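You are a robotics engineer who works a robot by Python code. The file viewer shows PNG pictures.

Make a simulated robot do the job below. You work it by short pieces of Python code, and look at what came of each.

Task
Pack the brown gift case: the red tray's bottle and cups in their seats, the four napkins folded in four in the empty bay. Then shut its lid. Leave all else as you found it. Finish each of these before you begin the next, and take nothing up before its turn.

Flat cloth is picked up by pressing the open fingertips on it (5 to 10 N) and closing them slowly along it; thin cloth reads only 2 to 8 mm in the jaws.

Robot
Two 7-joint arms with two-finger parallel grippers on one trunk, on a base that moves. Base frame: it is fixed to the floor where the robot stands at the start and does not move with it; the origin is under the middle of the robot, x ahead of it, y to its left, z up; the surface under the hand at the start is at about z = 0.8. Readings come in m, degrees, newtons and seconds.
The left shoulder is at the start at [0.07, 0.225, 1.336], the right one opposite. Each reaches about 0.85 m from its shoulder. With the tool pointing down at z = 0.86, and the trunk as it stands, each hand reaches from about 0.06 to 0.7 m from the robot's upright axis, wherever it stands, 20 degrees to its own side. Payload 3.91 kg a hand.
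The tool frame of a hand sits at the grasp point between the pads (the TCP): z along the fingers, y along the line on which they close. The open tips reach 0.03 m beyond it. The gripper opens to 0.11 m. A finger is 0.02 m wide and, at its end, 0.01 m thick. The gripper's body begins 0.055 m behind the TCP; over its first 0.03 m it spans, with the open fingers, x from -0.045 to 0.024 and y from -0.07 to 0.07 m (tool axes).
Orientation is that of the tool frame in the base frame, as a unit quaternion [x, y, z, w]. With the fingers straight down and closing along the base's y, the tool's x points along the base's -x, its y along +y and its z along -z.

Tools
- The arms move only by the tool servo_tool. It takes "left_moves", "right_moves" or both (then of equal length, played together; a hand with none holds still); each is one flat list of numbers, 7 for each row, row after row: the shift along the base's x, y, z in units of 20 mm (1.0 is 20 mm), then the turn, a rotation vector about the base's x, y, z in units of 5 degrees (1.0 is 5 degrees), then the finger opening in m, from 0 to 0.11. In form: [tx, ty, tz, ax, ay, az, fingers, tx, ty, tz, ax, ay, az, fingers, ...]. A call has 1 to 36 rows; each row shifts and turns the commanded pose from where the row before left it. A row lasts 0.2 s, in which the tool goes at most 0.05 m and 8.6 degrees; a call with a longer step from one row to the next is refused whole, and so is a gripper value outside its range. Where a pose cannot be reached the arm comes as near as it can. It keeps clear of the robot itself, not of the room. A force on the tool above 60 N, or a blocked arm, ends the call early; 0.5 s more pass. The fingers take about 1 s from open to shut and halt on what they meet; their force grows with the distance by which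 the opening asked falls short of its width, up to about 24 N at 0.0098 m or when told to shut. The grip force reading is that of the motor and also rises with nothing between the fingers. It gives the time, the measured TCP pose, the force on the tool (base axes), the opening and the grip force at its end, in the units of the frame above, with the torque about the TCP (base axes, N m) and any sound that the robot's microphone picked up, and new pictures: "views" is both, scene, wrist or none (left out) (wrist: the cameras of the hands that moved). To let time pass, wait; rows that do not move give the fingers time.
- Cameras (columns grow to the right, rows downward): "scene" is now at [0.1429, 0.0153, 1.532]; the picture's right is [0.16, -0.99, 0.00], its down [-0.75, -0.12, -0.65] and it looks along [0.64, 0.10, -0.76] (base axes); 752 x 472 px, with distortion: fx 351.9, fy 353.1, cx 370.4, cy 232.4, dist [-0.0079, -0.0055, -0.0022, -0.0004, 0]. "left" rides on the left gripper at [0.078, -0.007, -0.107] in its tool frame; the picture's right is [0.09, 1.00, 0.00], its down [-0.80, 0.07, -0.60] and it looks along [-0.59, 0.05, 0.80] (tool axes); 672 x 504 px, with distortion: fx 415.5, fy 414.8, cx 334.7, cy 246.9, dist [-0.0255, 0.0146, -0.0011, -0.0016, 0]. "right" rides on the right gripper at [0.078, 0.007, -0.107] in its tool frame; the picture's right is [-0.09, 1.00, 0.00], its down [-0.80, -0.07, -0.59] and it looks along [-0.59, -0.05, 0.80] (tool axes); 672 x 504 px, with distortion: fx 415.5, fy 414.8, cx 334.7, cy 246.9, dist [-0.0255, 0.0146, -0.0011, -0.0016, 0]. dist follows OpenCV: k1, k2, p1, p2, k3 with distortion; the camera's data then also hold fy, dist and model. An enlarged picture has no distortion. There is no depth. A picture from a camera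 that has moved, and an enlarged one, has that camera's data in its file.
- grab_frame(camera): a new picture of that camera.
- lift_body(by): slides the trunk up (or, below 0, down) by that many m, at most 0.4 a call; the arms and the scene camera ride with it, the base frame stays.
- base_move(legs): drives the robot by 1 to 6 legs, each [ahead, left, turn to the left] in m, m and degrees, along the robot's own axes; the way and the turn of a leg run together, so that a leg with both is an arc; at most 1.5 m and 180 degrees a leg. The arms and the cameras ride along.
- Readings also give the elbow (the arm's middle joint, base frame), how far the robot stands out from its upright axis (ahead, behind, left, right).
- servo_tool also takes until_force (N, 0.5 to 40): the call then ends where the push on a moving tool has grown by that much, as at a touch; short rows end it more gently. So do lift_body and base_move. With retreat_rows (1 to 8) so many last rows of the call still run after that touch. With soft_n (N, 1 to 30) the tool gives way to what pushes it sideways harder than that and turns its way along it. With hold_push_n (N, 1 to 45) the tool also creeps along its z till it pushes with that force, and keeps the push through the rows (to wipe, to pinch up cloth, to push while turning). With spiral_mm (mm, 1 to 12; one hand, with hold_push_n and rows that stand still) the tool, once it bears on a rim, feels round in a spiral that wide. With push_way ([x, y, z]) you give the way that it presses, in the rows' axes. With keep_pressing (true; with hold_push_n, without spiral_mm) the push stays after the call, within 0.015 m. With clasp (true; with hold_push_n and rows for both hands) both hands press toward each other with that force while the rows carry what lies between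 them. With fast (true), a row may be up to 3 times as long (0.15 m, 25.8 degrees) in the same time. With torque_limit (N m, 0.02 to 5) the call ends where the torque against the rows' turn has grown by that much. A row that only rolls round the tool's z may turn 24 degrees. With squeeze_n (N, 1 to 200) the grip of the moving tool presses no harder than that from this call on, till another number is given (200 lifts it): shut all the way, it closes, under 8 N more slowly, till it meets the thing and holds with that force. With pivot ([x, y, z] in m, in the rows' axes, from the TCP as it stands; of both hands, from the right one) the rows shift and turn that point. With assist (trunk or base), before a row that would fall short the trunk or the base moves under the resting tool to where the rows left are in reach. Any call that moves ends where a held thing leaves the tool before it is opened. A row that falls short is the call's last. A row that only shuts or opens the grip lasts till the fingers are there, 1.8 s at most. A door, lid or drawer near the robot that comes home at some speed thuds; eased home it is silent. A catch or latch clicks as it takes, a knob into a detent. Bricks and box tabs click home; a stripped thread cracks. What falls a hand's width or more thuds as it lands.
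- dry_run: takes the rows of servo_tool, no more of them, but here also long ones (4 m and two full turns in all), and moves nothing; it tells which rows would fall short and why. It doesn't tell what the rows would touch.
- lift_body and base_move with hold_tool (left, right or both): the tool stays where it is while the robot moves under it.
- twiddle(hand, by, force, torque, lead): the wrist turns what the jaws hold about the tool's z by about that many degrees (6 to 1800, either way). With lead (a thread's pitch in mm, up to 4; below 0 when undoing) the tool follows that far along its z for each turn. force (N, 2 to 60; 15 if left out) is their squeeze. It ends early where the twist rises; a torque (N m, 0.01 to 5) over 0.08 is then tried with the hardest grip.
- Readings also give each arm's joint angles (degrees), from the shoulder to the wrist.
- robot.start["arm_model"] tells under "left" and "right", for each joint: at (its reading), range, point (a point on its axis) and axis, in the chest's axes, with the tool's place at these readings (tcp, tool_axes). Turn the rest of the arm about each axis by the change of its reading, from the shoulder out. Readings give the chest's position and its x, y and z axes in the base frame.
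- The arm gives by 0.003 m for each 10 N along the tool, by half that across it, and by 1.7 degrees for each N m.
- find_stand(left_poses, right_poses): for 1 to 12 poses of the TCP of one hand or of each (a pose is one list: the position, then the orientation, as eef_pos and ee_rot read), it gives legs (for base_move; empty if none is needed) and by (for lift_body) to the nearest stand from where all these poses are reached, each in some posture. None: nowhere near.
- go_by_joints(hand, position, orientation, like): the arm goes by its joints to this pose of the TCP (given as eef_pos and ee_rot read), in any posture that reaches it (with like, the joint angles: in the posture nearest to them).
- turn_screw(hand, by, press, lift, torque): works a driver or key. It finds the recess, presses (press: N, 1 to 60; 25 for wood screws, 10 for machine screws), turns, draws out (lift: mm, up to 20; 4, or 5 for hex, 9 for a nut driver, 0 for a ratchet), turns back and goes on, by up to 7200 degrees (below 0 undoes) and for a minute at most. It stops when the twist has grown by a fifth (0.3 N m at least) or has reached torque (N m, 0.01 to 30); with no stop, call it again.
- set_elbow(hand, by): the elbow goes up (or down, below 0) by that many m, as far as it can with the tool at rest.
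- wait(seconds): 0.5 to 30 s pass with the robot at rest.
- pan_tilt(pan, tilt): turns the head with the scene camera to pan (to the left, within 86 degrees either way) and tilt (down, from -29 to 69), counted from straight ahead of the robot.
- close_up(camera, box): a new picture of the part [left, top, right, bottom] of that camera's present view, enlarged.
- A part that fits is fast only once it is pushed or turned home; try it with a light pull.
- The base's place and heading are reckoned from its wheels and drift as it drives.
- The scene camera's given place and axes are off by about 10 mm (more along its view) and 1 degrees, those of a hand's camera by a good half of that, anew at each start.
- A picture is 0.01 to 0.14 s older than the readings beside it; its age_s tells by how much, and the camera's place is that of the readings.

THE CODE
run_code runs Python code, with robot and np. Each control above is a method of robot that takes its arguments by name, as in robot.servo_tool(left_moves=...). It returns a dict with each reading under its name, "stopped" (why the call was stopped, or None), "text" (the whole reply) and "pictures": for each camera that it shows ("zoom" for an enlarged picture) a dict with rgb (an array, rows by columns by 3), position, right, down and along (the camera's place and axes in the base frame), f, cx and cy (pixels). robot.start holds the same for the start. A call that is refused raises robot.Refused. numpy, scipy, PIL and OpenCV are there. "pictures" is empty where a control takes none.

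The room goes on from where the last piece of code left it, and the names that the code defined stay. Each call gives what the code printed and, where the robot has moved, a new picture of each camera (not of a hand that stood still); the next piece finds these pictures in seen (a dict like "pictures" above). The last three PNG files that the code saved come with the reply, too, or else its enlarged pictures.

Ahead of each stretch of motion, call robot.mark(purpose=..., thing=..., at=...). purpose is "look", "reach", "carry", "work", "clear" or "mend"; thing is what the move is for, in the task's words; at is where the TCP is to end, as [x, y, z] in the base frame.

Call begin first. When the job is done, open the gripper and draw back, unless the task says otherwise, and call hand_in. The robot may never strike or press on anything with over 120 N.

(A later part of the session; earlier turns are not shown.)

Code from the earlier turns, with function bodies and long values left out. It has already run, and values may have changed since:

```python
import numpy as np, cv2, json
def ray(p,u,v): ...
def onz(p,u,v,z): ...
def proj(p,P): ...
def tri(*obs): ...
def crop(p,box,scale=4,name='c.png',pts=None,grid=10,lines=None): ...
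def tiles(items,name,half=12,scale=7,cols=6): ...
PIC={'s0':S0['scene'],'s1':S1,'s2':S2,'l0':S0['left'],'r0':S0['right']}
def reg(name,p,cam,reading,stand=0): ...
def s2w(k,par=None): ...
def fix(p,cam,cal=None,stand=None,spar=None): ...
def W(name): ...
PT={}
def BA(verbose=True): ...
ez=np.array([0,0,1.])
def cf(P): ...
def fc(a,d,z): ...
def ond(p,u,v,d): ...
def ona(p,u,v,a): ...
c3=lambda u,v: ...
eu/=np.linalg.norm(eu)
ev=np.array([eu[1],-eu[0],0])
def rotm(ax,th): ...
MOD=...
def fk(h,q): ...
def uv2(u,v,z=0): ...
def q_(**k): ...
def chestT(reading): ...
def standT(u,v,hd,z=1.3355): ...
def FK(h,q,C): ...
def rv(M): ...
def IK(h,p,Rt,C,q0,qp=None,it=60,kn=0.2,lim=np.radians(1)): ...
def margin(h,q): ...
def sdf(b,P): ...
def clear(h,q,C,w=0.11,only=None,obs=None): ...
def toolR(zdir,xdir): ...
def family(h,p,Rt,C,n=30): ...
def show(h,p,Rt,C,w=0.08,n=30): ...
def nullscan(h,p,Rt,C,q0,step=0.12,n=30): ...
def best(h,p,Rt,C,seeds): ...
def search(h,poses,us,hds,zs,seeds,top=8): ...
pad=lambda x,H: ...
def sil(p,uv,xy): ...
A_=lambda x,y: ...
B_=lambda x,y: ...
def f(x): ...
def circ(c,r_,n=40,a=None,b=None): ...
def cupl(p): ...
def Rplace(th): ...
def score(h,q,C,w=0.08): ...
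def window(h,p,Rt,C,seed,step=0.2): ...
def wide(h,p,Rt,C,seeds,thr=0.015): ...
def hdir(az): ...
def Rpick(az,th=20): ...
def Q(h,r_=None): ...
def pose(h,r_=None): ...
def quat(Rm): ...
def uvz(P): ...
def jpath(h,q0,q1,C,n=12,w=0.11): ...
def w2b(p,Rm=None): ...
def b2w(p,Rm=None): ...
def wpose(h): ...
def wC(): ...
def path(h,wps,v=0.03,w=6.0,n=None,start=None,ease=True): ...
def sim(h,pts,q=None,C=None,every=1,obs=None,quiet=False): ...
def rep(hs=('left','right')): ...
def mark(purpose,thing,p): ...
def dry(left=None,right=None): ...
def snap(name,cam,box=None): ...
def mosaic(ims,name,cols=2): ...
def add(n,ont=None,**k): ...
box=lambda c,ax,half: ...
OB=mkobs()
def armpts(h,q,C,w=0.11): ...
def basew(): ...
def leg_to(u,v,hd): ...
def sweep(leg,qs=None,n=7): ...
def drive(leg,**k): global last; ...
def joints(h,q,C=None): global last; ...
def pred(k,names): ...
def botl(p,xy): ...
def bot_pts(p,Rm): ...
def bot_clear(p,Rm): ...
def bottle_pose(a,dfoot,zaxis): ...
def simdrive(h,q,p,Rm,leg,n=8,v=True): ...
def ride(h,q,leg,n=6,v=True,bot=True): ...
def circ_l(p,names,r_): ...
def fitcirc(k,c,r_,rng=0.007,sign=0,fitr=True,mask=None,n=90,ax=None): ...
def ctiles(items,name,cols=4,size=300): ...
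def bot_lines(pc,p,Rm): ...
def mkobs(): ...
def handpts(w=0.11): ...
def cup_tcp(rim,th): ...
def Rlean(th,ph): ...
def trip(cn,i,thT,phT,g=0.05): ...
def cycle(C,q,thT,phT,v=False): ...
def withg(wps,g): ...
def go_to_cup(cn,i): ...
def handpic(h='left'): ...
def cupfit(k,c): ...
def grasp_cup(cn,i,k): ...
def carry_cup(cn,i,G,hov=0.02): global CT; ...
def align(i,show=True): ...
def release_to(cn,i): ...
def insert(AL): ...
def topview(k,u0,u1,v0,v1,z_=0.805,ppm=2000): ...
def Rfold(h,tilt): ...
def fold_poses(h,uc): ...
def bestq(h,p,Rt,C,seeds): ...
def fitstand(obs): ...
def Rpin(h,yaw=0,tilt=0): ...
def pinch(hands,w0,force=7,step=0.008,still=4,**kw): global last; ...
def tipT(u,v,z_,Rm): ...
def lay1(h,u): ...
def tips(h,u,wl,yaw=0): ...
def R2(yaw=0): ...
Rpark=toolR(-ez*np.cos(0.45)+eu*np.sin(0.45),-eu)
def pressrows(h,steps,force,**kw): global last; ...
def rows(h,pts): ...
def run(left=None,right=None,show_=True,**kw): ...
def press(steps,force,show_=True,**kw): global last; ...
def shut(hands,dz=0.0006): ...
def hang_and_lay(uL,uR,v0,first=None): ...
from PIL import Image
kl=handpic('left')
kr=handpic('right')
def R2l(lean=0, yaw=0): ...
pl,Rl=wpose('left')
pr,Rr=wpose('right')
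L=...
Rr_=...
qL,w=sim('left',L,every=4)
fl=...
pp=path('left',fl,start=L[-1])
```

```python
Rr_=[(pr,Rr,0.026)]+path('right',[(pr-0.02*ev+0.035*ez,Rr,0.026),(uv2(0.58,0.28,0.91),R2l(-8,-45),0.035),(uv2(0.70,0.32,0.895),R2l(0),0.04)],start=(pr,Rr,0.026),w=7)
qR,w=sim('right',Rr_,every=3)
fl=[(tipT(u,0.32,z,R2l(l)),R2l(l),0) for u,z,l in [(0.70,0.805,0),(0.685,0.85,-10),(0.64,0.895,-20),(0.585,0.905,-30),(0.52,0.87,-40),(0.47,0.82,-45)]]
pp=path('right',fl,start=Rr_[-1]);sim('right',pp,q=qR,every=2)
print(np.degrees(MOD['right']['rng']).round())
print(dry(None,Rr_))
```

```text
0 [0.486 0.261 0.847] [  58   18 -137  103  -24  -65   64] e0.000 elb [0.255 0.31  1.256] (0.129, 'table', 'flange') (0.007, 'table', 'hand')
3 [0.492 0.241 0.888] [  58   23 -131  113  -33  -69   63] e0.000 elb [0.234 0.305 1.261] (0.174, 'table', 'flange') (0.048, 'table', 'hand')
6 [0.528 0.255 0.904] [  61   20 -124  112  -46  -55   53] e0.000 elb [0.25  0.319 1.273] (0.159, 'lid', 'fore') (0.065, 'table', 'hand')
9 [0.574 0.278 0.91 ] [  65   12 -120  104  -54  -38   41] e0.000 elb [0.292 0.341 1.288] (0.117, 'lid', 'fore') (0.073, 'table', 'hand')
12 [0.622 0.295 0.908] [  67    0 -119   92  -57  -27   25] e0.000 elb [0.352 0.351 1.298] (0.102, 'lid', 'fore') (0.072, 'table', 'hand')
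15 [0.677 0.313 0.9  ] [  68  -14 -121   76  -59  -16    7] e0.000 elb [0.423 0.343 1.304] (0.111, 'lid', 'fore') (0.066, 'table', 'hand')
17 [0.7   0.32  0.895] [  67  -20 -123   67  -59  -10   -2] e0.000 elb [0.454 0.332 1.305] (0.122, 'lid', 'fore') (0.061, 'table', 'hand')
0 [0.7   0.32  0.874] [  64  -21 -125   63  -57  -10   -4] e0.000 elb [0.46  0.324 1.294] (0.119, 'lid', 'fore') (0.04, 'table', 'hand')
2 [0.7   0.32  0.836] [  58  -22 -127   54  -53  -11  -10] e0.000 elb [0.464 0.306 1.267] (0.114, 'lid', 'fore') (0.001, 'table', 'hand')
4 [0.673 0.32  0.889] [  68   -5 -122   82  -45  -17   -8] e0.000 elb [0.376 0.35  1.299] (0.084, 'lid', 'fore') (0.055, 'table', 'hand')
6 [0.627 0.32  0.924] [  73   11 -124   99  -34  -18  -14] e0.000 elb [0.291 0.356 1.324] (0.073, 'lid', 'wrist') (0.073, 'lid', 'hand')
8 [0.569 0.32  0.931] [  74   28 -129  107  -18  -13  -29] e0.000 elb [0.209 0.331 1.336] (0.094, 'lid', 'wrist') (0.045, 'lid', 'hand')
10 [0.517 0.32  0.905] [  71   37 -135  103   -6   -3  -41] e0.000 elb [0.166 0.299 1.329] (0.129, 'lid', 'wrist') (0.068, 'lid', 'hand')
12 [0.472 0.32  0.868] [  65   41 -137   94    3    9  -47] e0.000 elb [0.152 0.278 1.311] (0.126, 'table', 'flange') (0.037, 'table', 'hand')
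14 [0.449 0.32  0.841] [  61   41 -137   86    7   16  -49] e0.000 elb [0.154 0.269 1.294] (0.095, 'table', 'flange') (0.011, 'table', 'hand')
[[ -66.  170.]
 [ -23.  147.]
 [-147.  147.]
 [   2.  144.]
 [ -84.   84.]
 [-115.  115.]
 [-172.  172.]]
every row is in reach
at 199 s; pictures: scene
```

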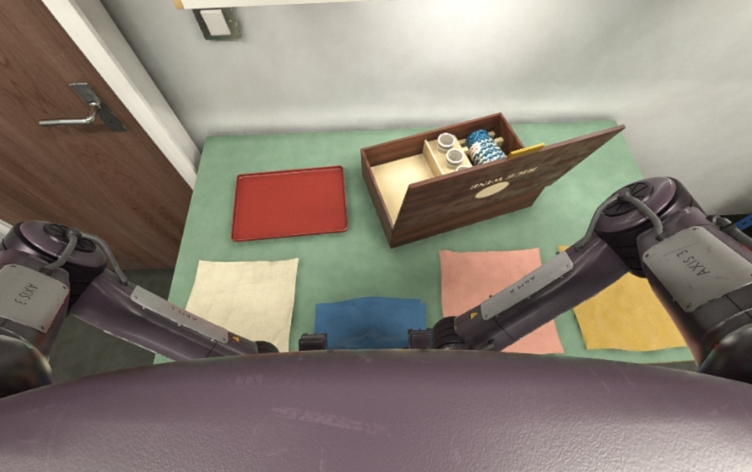

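```python
pl,Rl=wpose('left');pr,Rr=wpose('right')
Rr_=[(pr,Rr,0.026)]+path('right',[(pr-0.02*ev+0.035*ez,Rr,0.026),(uv2(0.58,0.28,0.91),R2l(-8,45),0.035),(uv2(0.695,0.325,0.885),R2l(-4),0.045)],start=(pr,Rr,0.026),n=19)
L=[(pl,Rl,0.026)]+path('left',[(pl-0.02*ev+0.035*ez,Rl,0.026),(uv2(0.81,0.275,0.92),R2l(5,45),0.035),(uv2(0.92,0.32,0.93),R2l(10),0.045)],start=(pl,Rl,0.026),n=19)
print(uvz(R2l(0,45).T),uvz(R2l(0,-45).T),uvz(Rl.T),uvz(Rr.T))
Rr_=[(pr,Rr,0.026)]+path('right',[(pr-0.02*ev+0.035*ez,Rr,0.026),(uv2(0.58,0.28,0.91),R2l(-8,-45),0.035),(uv2(0.695,0.325,0.885),R2l(-4),0.045)],start=(pr,Rr,0.026),n=19)
qL=Q('left');qR=Q('right');C=wC()
for i,(a,b) in enumerate(zip(L,Rr_)):
    qL,e1=IK('left',a[0],a[1],C,qL,it=15);qR,e2=IK('right',b[0],b[1],C,qR,it=15)
    P1,r1,_=armpts('left',qL,C,a[2]);P2,r2,_=armpts('right',qR,C,b[2])
    D=np.linalg.norm(P1[:,None]-P2[None],axis=2)-np.array(r1)[:,None]-np.array(r2)[None]
    if i%2==0: print(i,uvz(a[0]),uvz(b[0]),round(D.min(),3),round(e1,3),round(e2,3),clear('left',qL,C,a[2])[0],clear('right',qR,C,b[2])[0])
print(dry(L,Rr_))
```

```text
[[ 0.707  0.707  0.   ]
 [-0.707  0.707  0.   ]
 [ 0.     0.    -1.   ]] [[-0.707  0.707  0.   ]
 [-0.707 -0.707  0.   ]
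 [ 0.     0.    -1.   ]] [[ 1.     0.002 -0.002]
 [-0.001  0.908  0.42 ]
 [-0.002  0.42  -0.908]] [[-1.     0.     0.005]
 [-0.002 -0.906 -0.423]
 [-0.004  0.423 -0.906]]
0 [0.688 0.262 0.846] [0.486 0.261 0.847] 0.11 0.0 0.0 (0.007, 'table', 'hand') (0.007, 'table', 'hand')
2 [0.687 0.243 0.879] [0.485 0.242 0.88 ] 0.11 0.0 0.0 (0.04, 'table', 'hand') (0.04, 'table', 'hand')
4 [0.706 0.242 0.896] [0.5   0.242 0.893] 0.117 0.0 0.0 (0.057, 'table', 'hand') (0.054, 'table', 'hand')
6 [0.735 0.249 0.907] [0.522 0.251 0.902] 0.128 0.0 0.0 (0.068, 'table', 'hand') (0.063, 'table', 'hand')
8 [0.77  0.261 0.914] [0.548 0.264 0.908] 0.14 0.0 0.0 (0.076, 'table', 'hand') (0.07, 'table', 'hand')
10 [0.803 0.272 0.919] [0.574 0.278 0.91 ] 0.135 0.0 0.0 (0.083, 'table', 'hand') (0.073, 'table', 'hand')
12 [0.832 0.283 0.923] [0.601 0.288 0.909] 0.131 0.0 0.0 (0.087, 'table', 'hand') (0.072, 'table', 'hand')
14 [0.86  0.294 0.926] [0.629 0.3   0.905] 0.13 0.0 0.0 (0.089, 'table', 'hand') (0.068, 'table', 'hand')
16 [0.889 0.306 0.929] [0.66  0.311 0.897] 0.13 0.0 0.0 (0.091, 'table', 'hand') (0.061, 'table', 'hand')
18 [0.914 0.317 0.93 ] [0.688 0.322 0.888] 0.131 0.0 0.0 (0.092, 'table', 'hand') (0.052, 'table', 'hand')
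every row is in reach
at 199 s; pictures: scene
```

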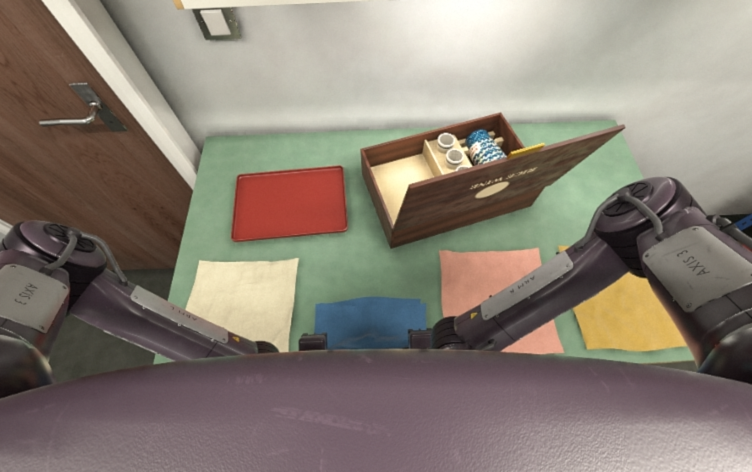

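```python
mark('clear','blue napkin',L[2][0]);
mark('reach','blue napkin',Rr_[-1][0])
run(L,Rr_)
snap('s201','scene');kr=handpic('right');kl=handpic('left');print(kl,kr)
mosaic([topview('s201',0.42,0.78,0.22,0.44),topview(kr,0.42,0.78,0.22,0.44),topview(kl,0.42,0.78,0.22,0.44)],'/tmp/a.png')
```

```text
t 204.1 stopped None chest z 1.4227
left uvz [0.921 0.32  0.93 ] case [ 0.8333 -0.08    0.9298] F [-0.6, -1.9, -0.1] T [0.18, -0.13, -0.07] w 0.0441 gf 0.0 
   q [72.9, 82.5, -122.6, 110.0, -38.6, -7.9, -67.9] elb [1.089 0.159 1.396] [(0.224, 'table', 'flange'), (0.279, 'shelf', 'wrist')]
right uvz [0.696 0.325 0.885] case [ 0.6152 -0.1364  0.8849] F [-0.6, -0.9, 0.1] T [0.07, -0.11, 0.18] w 0.0448 gf 0.1 
   q [63.1, -12.9, -118.0, 70.2, -56.8, -17.0, -8.0] elb [0.42  0.335 1.284] [(0.1, 'lid', 'fore'), (0.158, 'tab', 'upper')]
  >> left joints allow a turn about the tool's z of: [100.0, -240.0]
  >> right joints allow a turn about the tool's z of: [300.0, -50.0]
   err mm [ 0.6  0.7 -0.2] deg [-0.2  0.2  0.1]
   err mm [ 0.1  0.6 -0.1] deg [ 0.3  0.3 -0.5]
l52 r51
cell 720 440
at 204 s; pictures: scene, right, left, a.png
```

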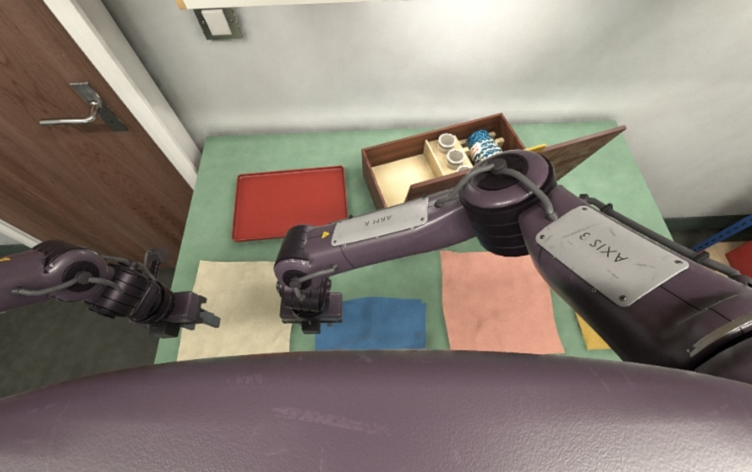

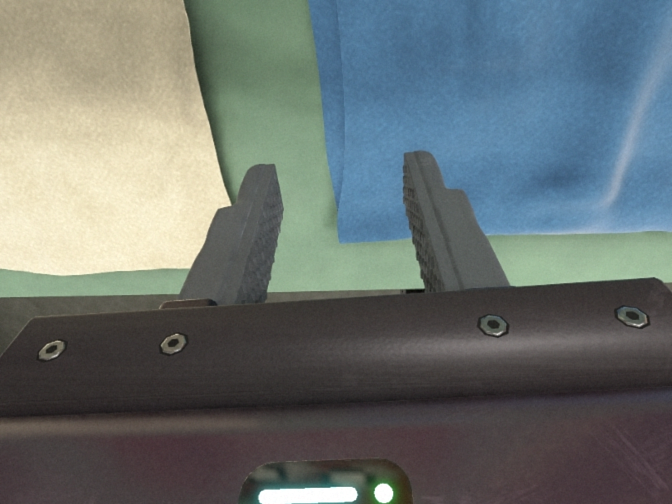

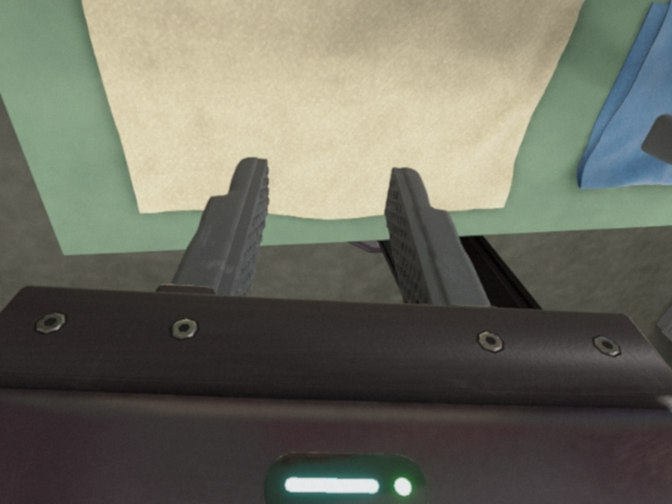

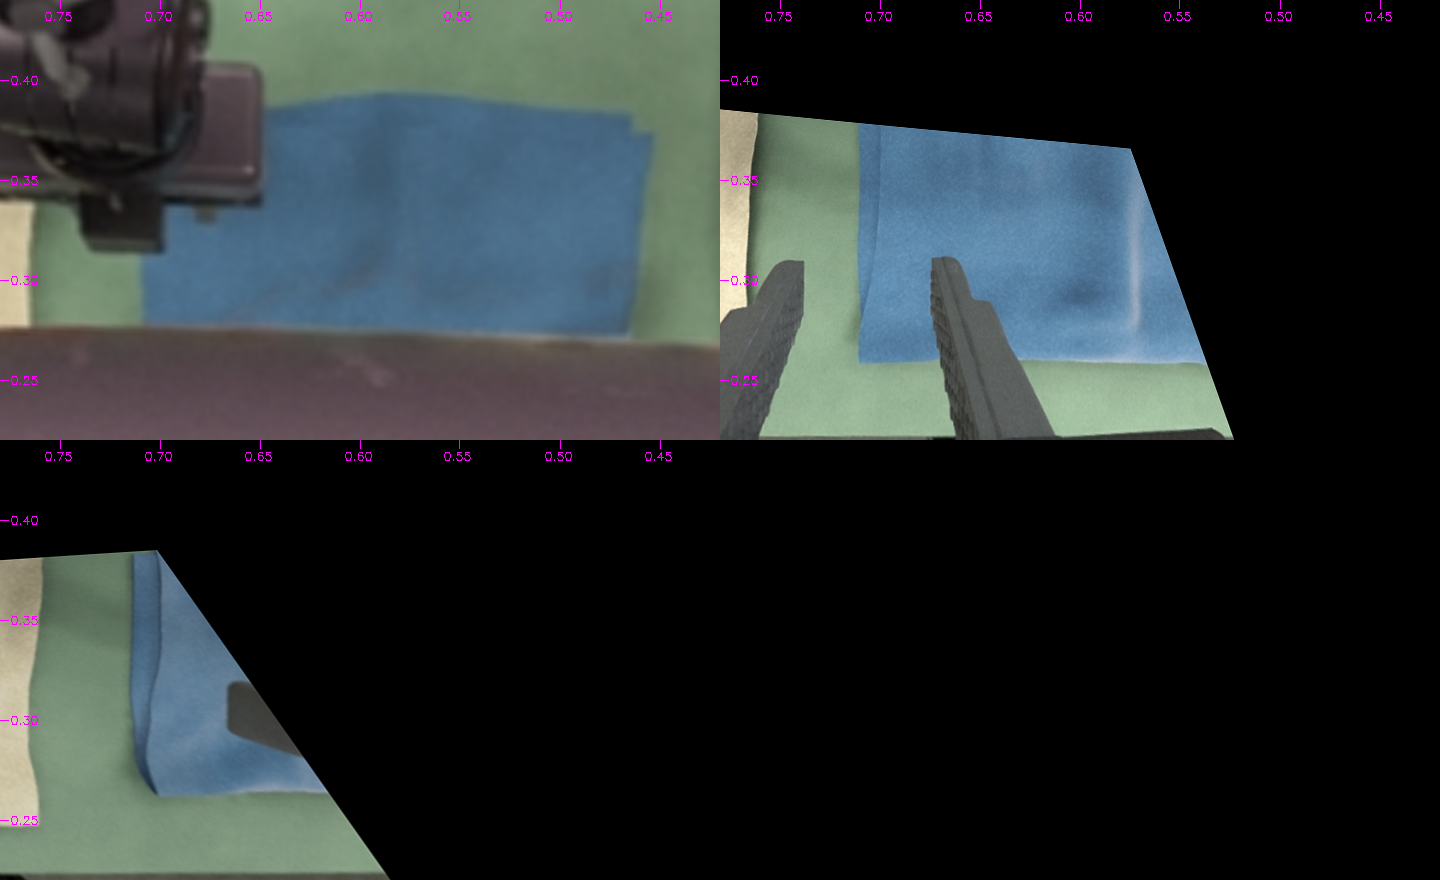

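```python
Rg=R2l(1.5)
P1=path('right',[(tipT(0.686,0.324,0.809,Rg),Rg,0.038)],n=5)
sim('right',P1,every=4);print(dry(None,P1))
run(None,P1)
kr=handpic('right');print(kr)
```

```text
0 [0.695 0.325 0.88 ] [  63  -14 -119   68  -57  -16   -9] e0.000 elb [0.427 0.332 1.282] (0.099, 'lid', 'fore') (0.044, 'table', 'hand')
4 [0.687 0.324 0.839] [  57  -20 -123   55  -57  -14  -13] e0.000 elb [0.456 0.309 1.263] (0.107, 'lid', 'fore') (0.004, 'table', 'hand')
every row is in reach
t 206.5 stopped None chest z 1.4216
right uvz [0.686 0.324 0.838] case [ 0.6064 -0.1394  0.8381] F [0.1, -0.5, -0.5] T [0.07, 0.0, -0.04] w 0.0388 gf 0.1 
   q [35.3, -9.5, -84.6, 54.1, -61.8, -50.8, -44.8] elb [0.409 0.252 1.184] [(0.107, 'lid', 'fore'), (0.134, 'table', 'flange')]
  >> right joints allow a turn about the tool's z of: [30.0, -90.0]
   err mm [ 0.2 -0.5 -0.9] deg [-0.1  0.1  0.4]
r53
at 206 s; pictures: scene, right
```

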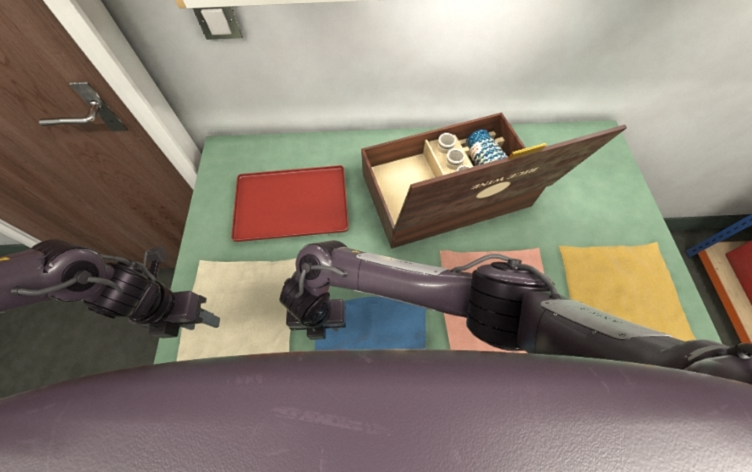

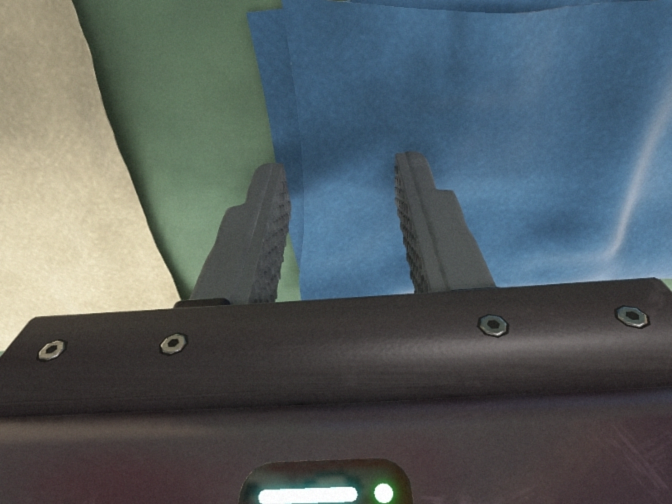

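```python
mark('work','blue napkin',uv2(0.674,0.324,0.836))
z3=np.zeros(3)
st=[(z3,0.038)]*4+[(-0.003*eu,g) for g in (0.032,0.026,0.020,0.014)]+[(z3,0.014)]
press({'right':st},5)
k1=handpic('right')
shut(['right'])
k2=handpic('right');k3=handpic('left');print(k1,k2,k3)
mosaic([PIC[k1],PIC[k2]],'/tmp/a.png')
```

```text
t 208.8 stopped None chest z 1.4216
right uvz [0.676 0.324 0.831] case [ 0.5968 -0.1421  0.8313] F [1.4, 2.7, 4.9] T [0.13, 0.09, -0.06] w 0.014 gf 1.2 
   q [35.2, -7.4, -85.4, 55.6, -60.4, -49.7, -45.4] elb [0.398 0.252 1.182] [(0.104, 'lid', 'fore'), (0.127, 'table', 'flange')]
  >> right joints allow a turn about the tool's z of: [170.0, -120.0]
t 210.1 stopped None chest z 1.4216
right uvz [0.674 0.324 0.831] case [ 0.5943 -0.1429  0.8314] F [0.2, -0.9, 3.2] T [-0.01, 0.22, 0.05] w 0.0021 gf 23.5 
   q [35.2, -7.2, -85.4, 55.8, -60.8, -50.1, -45.0] elb [0.397 0.253 1.182] [(0.104, 'lid', 'fore'), (0.127, 'table', 'flange')]
  >> right joints allow a turn about the tool's z of: [180.0, -130.0]
   err mm [-1.1 -2.4 -0.5] deg [-0.4  0.1  0. ]
r54 r55 l56
cell 672 504
at 210 s; pictures: scene, right, a.png
```

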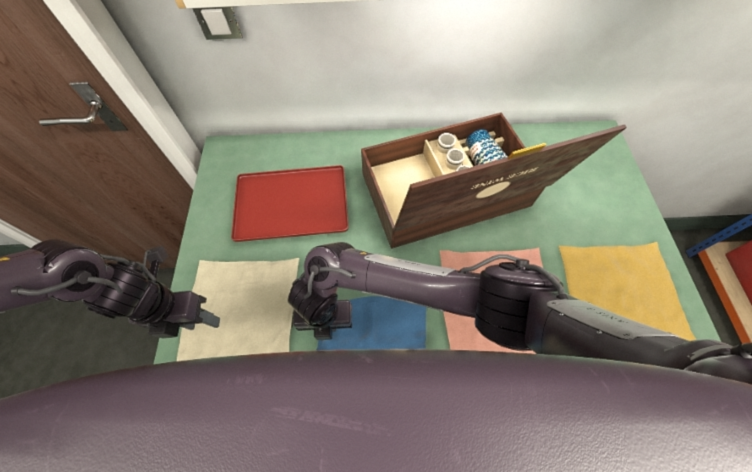

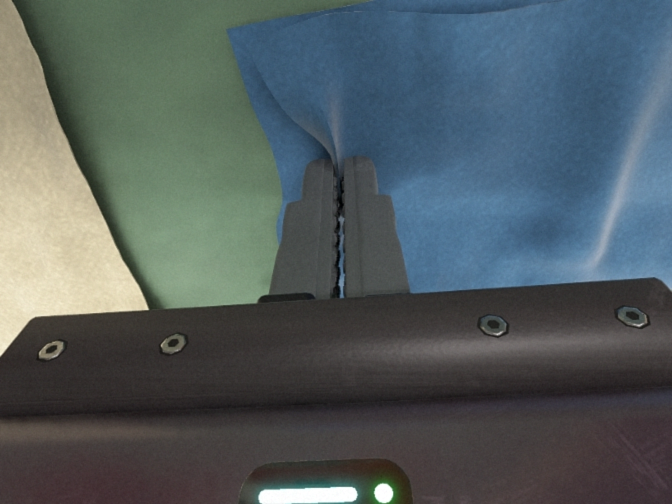

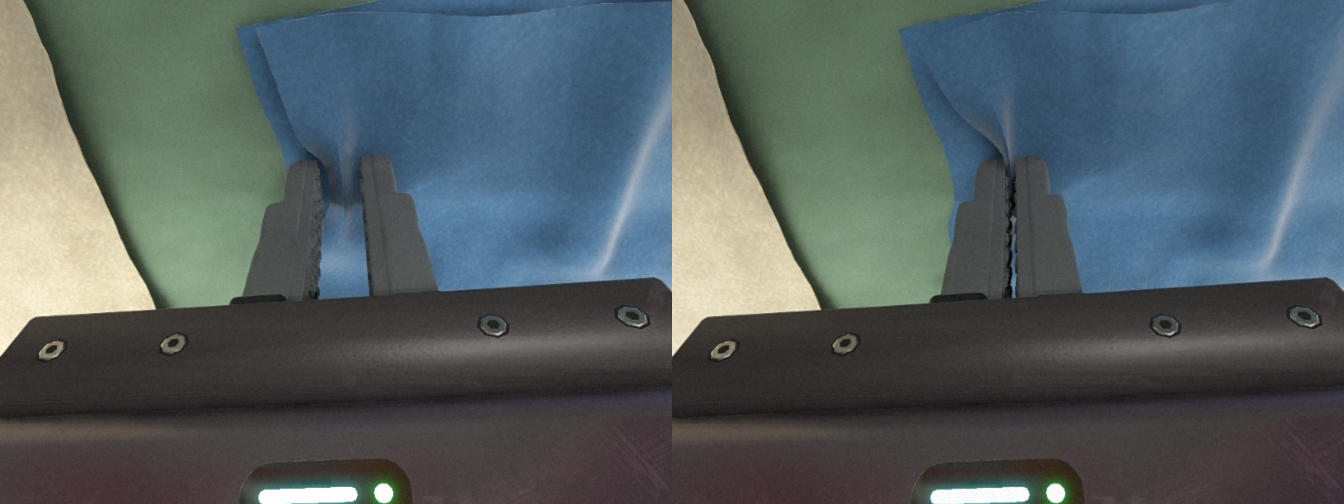

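```python
def ft(l,v=0.324): return [(tipT(u,v,z,R2l(le)),R2l(le),0) for u,z,le in l]
P=path('right',ft([(0.668,0.822,-3),(0.655,0.845,-10)]),n=6)
print(dry(None,P));run(None,P)
k2=handpic('right');k3=handpic('left');snap('s202','scene');print(k2,k3)
c=proj(W('s202'),uv2(0.66,0.32,0.81))[0];snap('z1','scene',[c[0]-60,c[1]-45,c[0]+60,c[1]+30])
mosaic([PIC[k3],PIC['z1']],'/tmp/a.png')
```

```text
every row is in reach
t 211.7 stopped None chest z 1.4216
right uvz [0.65  0.324 0.875] case [ 0.5714 -0.15    0.8748] F [0.5, -0.1, -0.6] T [-0.05, 0.09, 0.05] w 0.0021 gf 23.9 
   q [35.2, 8.7, -82.1, 79.4, -59.9, -45.6, -43.7] elb [0.314 0.252 1.179] [(0.076, 'lid', 'wrist'), (0.169, 'table', 'flange')]
  >> right joints allow a turn about the tool's z of: [250.0, -180.0]
   err mm [-0.3  0.1  0.3] deg [-0.1 -0.   0.2]
r57 l58
cell 752 504
at 212 s; pictures: scene, right, a.png
```

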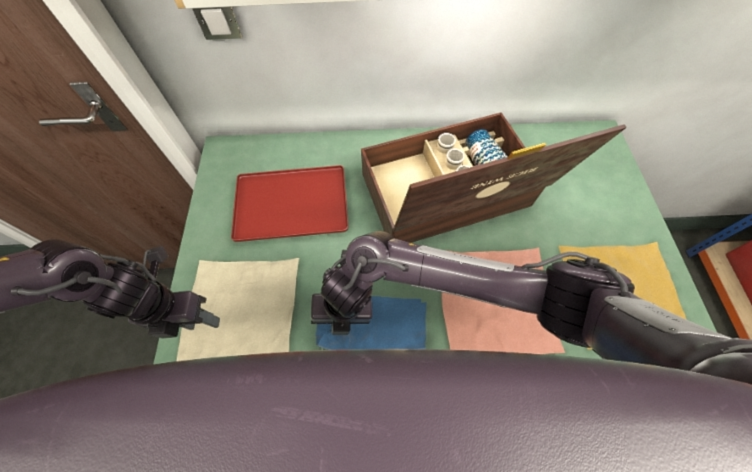

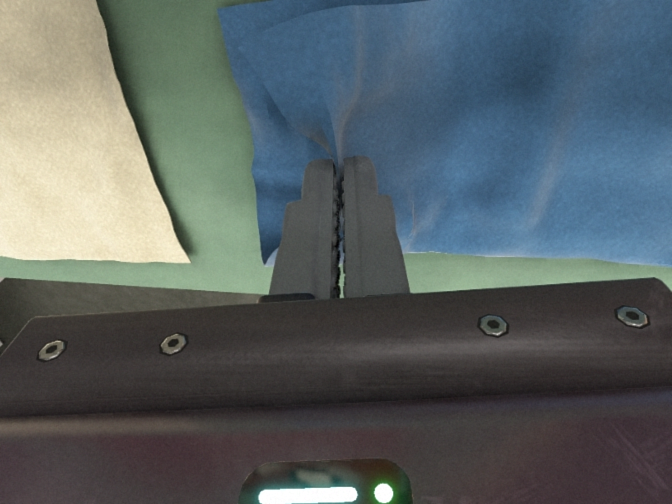

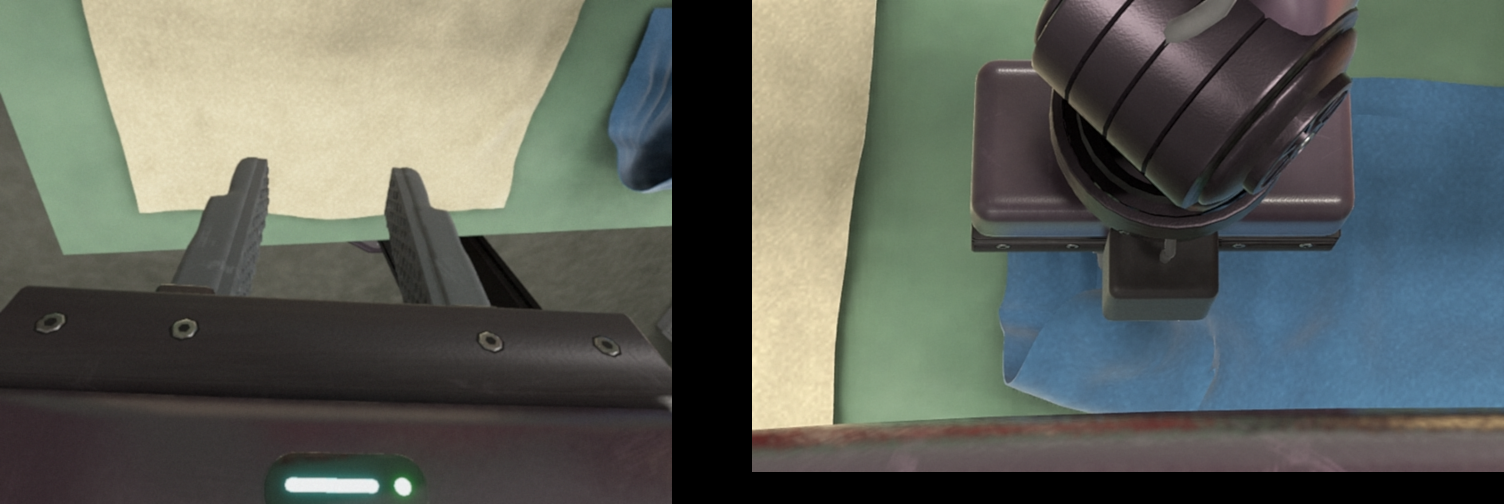

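```python
mark('mend','blue napkin',uv2(0.692,0.324,0.841))
P=path('right',ft([(0.671,0.826,-3),(0.678,0.811,1)]),n=6)
Rg=R2l(1)
P+=[(tipT(0.678,0.324,0.811,Rg),Rg,0.016),(tipT(0.685,0.324,0.812,Rg),Rg,0.030),(tipT(0.691,0.324,0.813,Rg),Rg,0.044),(tipT(0.694,0.324,0.813,Rg),Rg,0.054)]
print(dry(None,P));run(None,P)
k2=handpic('right');k3=handpic('left');snap('s203','scene');print(k2,k3)
mosaic([topview('s203',0.42,0.78,0.22,0.44),topview(k2,0.42,0.78,0.22,0.44),topview(k3,0.42,0.78,0.22,0.44)],'/tmp/a.png')
```

```text
every row is in reach
t 214.6 stopped None chest z 1.4216
right uvz [0.695 0.325 0.843] case [ 0.6148 -0.1366  0.8426] F [0.2, -2.8, 0.6] T [0.21, -0.01, -0.03] w 0.0536 gf 0.0 
   q [35.7, -10.8, -84.4, 53.0, -62.3, -50.4, -43.7] elb [0.415 0.253 1.187] [(0.108, 'lid', 'fore'), (0.138, 'table', 'flange')]
  >> right joints allow a turn about the tool's z of: [0.0, -60.0]
   err mm [ 1.   0.3 -0.4] deg [-0.1  0.3 -0.3]
r59 l60
cell 720 440
at 215 s; pictures: scene, right, a.png
```

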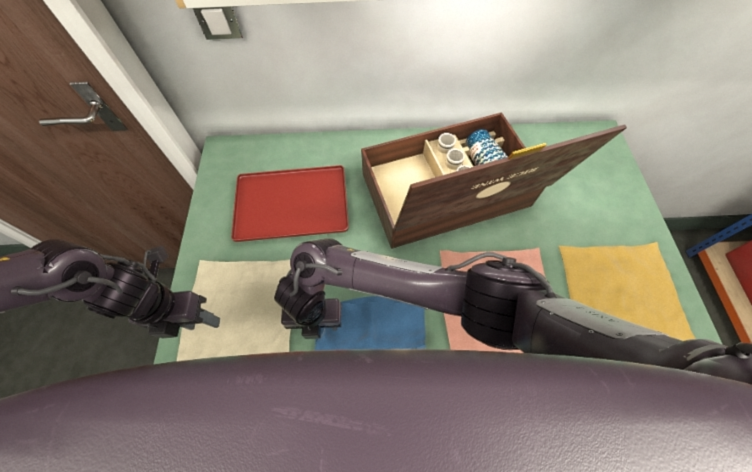

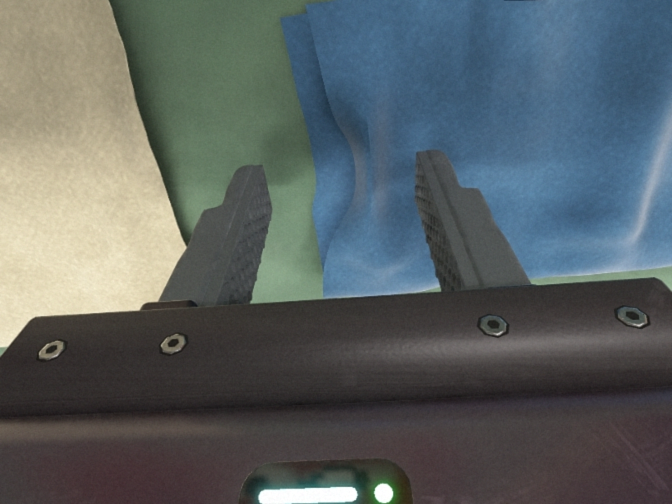

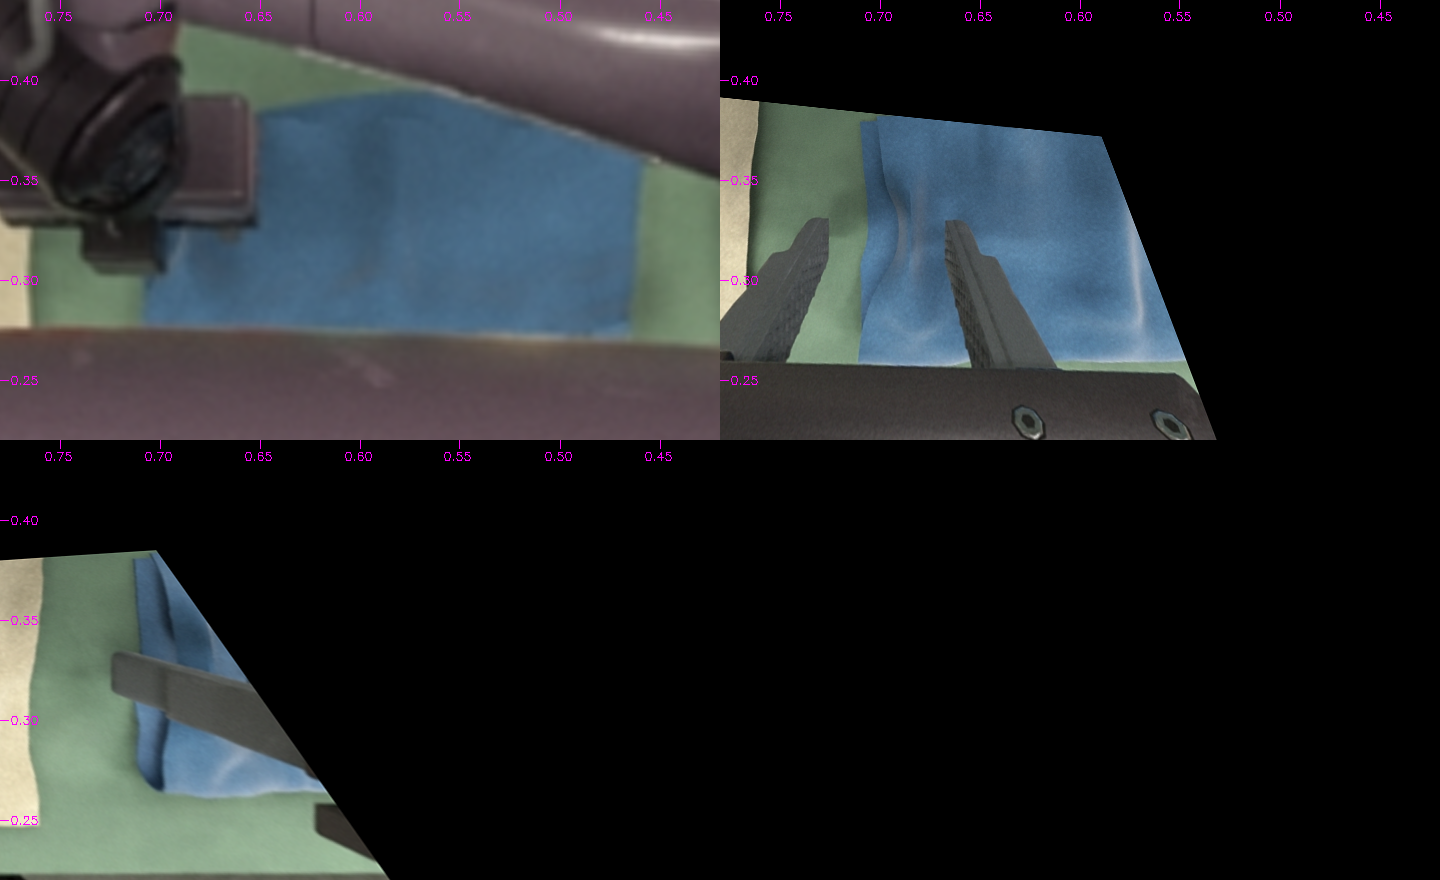

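```python
Rg=R2l(1.5)
P=path('right',[(tipT(0.689,0.324,0.806,Rg),Rg,0.054)],n=2)
run(None,P,show_=False)
mark('work','blue napkin',uv2(0.669,0.324,0.833))
st=[(z3,0.054)]*3+[(-0.0025*eu,float(g)) for g in np.linspace(0.049,0.014,8)]+[(z3,0.014)]
press({'right':st},7)
k1=handpic('right');k3=handpic('left');print(k1,k3)
Image.fromarray(np.hstack([crop(PIC[k1],(200,60,480,300),3,None),crop(PIC[k3],(560,0,672,240),3,None)])).save('/tmp/a.png')
```

```text
t 217.9 stopped None chest z 1.4216
right uvz [0.672 0.324 0.831] case [ 0.5928 -0.1437  0.8311] F [2.0, 1.8, 6.9] T [0.25, 0.28, 0.03] w 0.0143 gf 1.3 
   q [35.5, -6.1, -86.1, 57.2, -60.3, -49.0, -44.7] elb [0.391 0.254 1.182] [(0.102, 'lid', 'fore'), (0.126, 'table', 'flange')]
  >> right joints allow a turn about the tool's z of: [190.0, -140.0]
r61 l62
at 218 s; pictures: scene, right, a.png
```

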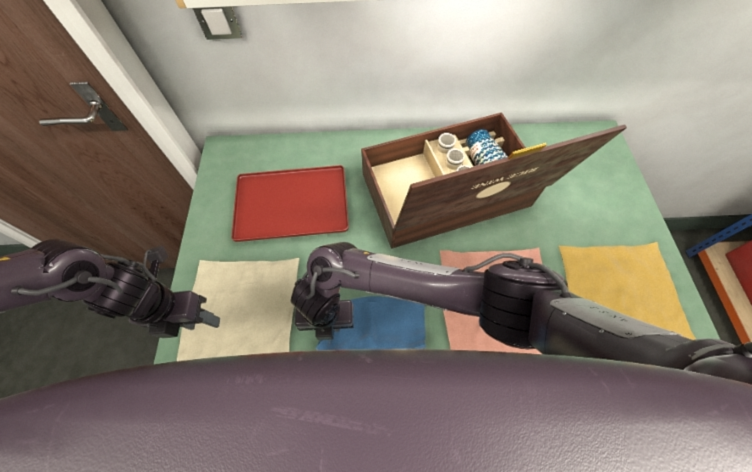

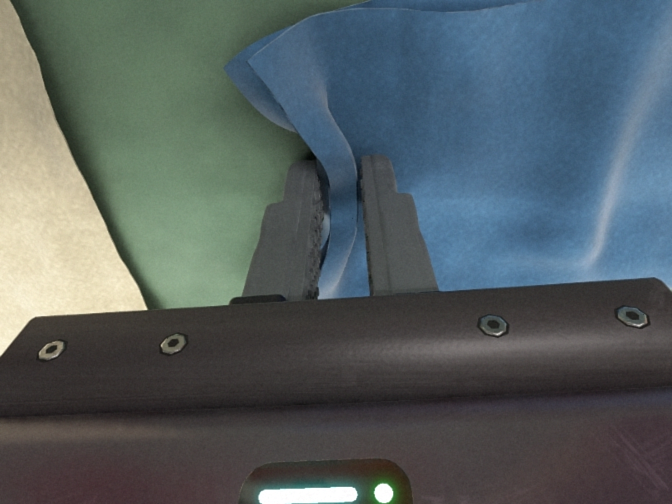

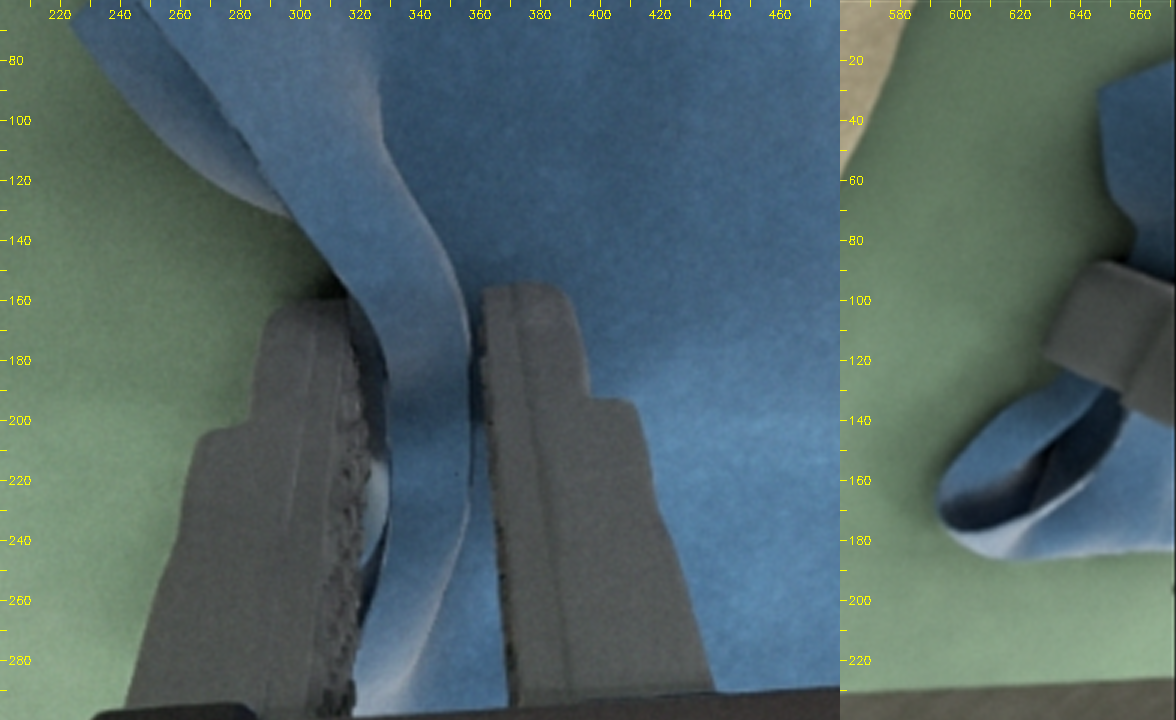

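```python
shut(['right'])
P=path('right',ft([(0.665,0.826,-3),(0.640,0.862,-14)]),n=6)
print(dry(None,P));run(None,P)
k2=handpic('right');k3=handpic('left');snap('s202','scene');print(k2,k3)
c=proj(W('s202'),uv2(0.62,0.32,0.81))[0];snap('z1','scene',[c[0]-70,c[1]-50,c[0]+70,c[1]+35])
mosaic([PIC[k3],PIC['z1']],'/tmp/a.png')
```

```text
t 219.0 stopped None chest z 1.4216
right uvz [0.67  0.323 0.832] case [ 0.5906 -0.145   0.8317] F [1.2, -1.2, 1.1] T [0.11, 0.16, -0.16] w 0.0028 gf 7.5 
   q [35.5, -6.1, -86.2, 57.5, -60.9, -49.7, -44.1] elb [0.391 0.254 1.181] [(0.102, 'lid', 'fore'), (0.127, 'table', 'flange')]
  >> right joints allow a turn about the tool's z of: [190.0, -140.0]
   err mm [-1.5 -2.1  0. ] deg [-0.6 -0.1  0. ]
every row is in reach
t 221.2 stopped None chest z 1.4216
right uvz [0.633 0.324 0.891] case [ 0.5554 -0.1542  0.8912] F [-0.4, -0.5, -0.1] T [0.12, -0.03, -0.06] w 0.0028 gf 8.2 
   q [35.2, 15.2, -81.1, 87.1, -58.4, -42.7, -44.1] elb [0.28  0.249 1.183] [(0.064, 'lid', 'wrist'), (0.161, 'tab', 'fore')]
  >> right joints allow a turn about the tool's z of: [270.0, -180.0]
   err mm [0.2 0.5 0.1] deg [ 0.2 -0.1 -0.2]
r63 l64
cell 752 504
at 221 s; pictures: scene, right, a.png
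```

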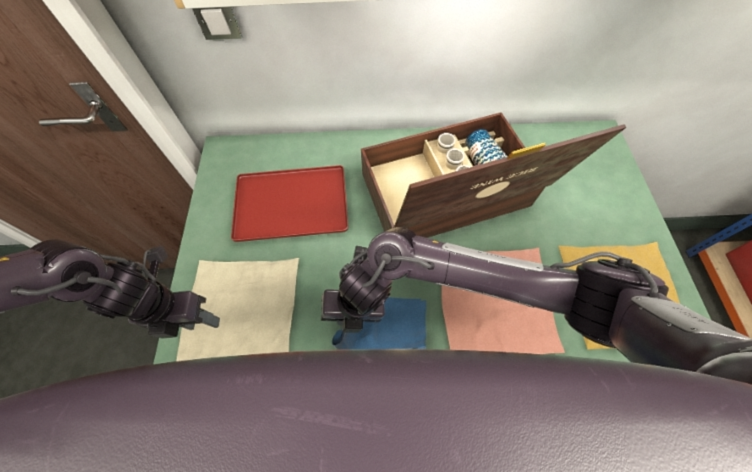

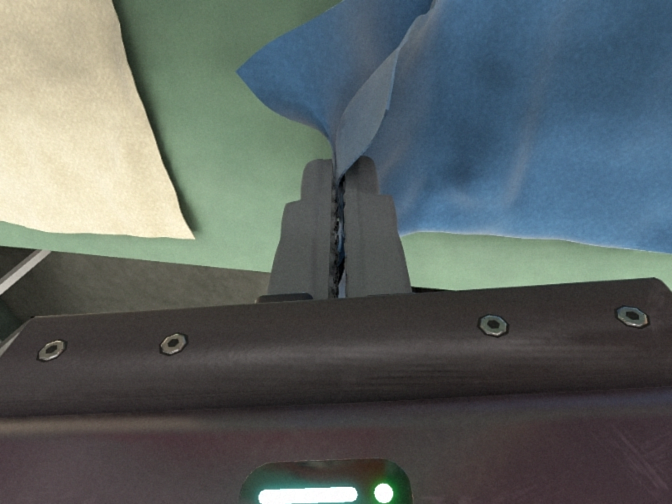

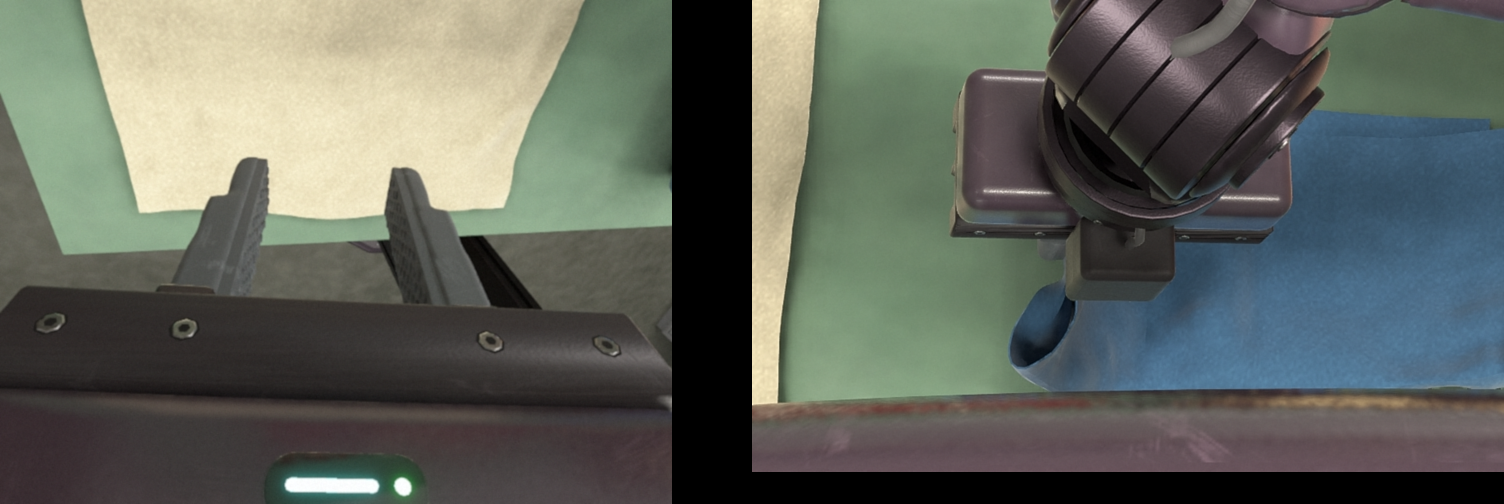

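```python
P=path('right',ft([(0.608,0.877,-25),(0.573,0.876,-36),(0.54,0.856,-46),(0.515,0.829,-50)]),n=12)
q,w=sim('right',P,every=2);d=dry(None,P);print(w,d)
assert w[0]>0.012 and d.startswith('every')
run(None,P)
k2=handpic('right');snap('s202','scene');print(k2)
c=proj(W('s202'),uv2(0.54,0.32,0.81))[0];snap('z1','scene',[c[0]-70,c[1]-50,c[0]+70,c[1]+35])
mosaic([PIC[k2],PIC['z1']],'/tmp/a.png')
```

```text
0 [0.628 0.324 0.894] [ 35  17 -81  88 -57 -41 -45] e0.000 elb [0.272 0.246 1.185] (0.059, 'lid', 'wrist') (0.06, 'table', 'hand')
2 [0.604 0.324 0.903] [ 34  26 -79  95 -51 -34 -51] e0.000 elb [0.227 0.23  1.193] (0.069, 'lid', 'wrist') (0.057, 'lid', 'hand')
4 [0.577 0.324 0.903] [ 31  35 -78  98 -43 -24 -59] e0.000 elb [0.187 0.208 1.204] (0.094, 'lid', 'wrist') (0.046, 'lid', 'hand')
6 [0.549 0.324 0.898] [ 28  41 -77  98 -37 -13 -66] e0.000 elb [0.159 0.186 1.215] (0.119, 'lid', 'wrist') (0.057, 'lid', 'hand')
8 [0.521 0.324 0.879] [ 25  45 -77  93 -32   1 -73] e0.000 elb [0.147 0.17  1.219] (0.131, 'table', 'flange') (0.048, 'table', 'hand')
10 [0.497 0.324 0.855] [ 24  45 -77  85 -30  11 -77] e0.000 elb [0.147 0.166 1.216] (0.101, 'table', 'flange') (0.026, 'table', 'hand')
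11 [0.492 0.324 0.848] [ 24  44 -77  83 -30  13 -78] e0.000 elb [0.148 0.165 1.215] (0.093, 'table', 'flange') (0.019, 'table', 'hand')
(0.019, 'table', 'hand') every row is in reach
t 224.1 stopped None chest z 1.4216
right uvz [0.491 0.324 0.849] case [ 0.4179 -0.1924  0.8488] F [-1.4, 1.3, -0.4] T [0.05, -0.22, -0.2] w 0.0028 gf 8.2 
   q [23.5, 44.8, -77.1, 84.3, -30.4, 12.2, -78.5] elb [0.145 0.165 1.216] [(0.095, 'table', 'flange'), (0.163, 'lid', 'wrist')]
  >> right joints allow a turn about the tool's z of: [290.0, -130.0]
   err mm [-0.2 -1.5  0.5] deg [-0.4  0.2  0.5]
r65
cell 752 504
at 224 s; pictures: scene, right, a.png
```

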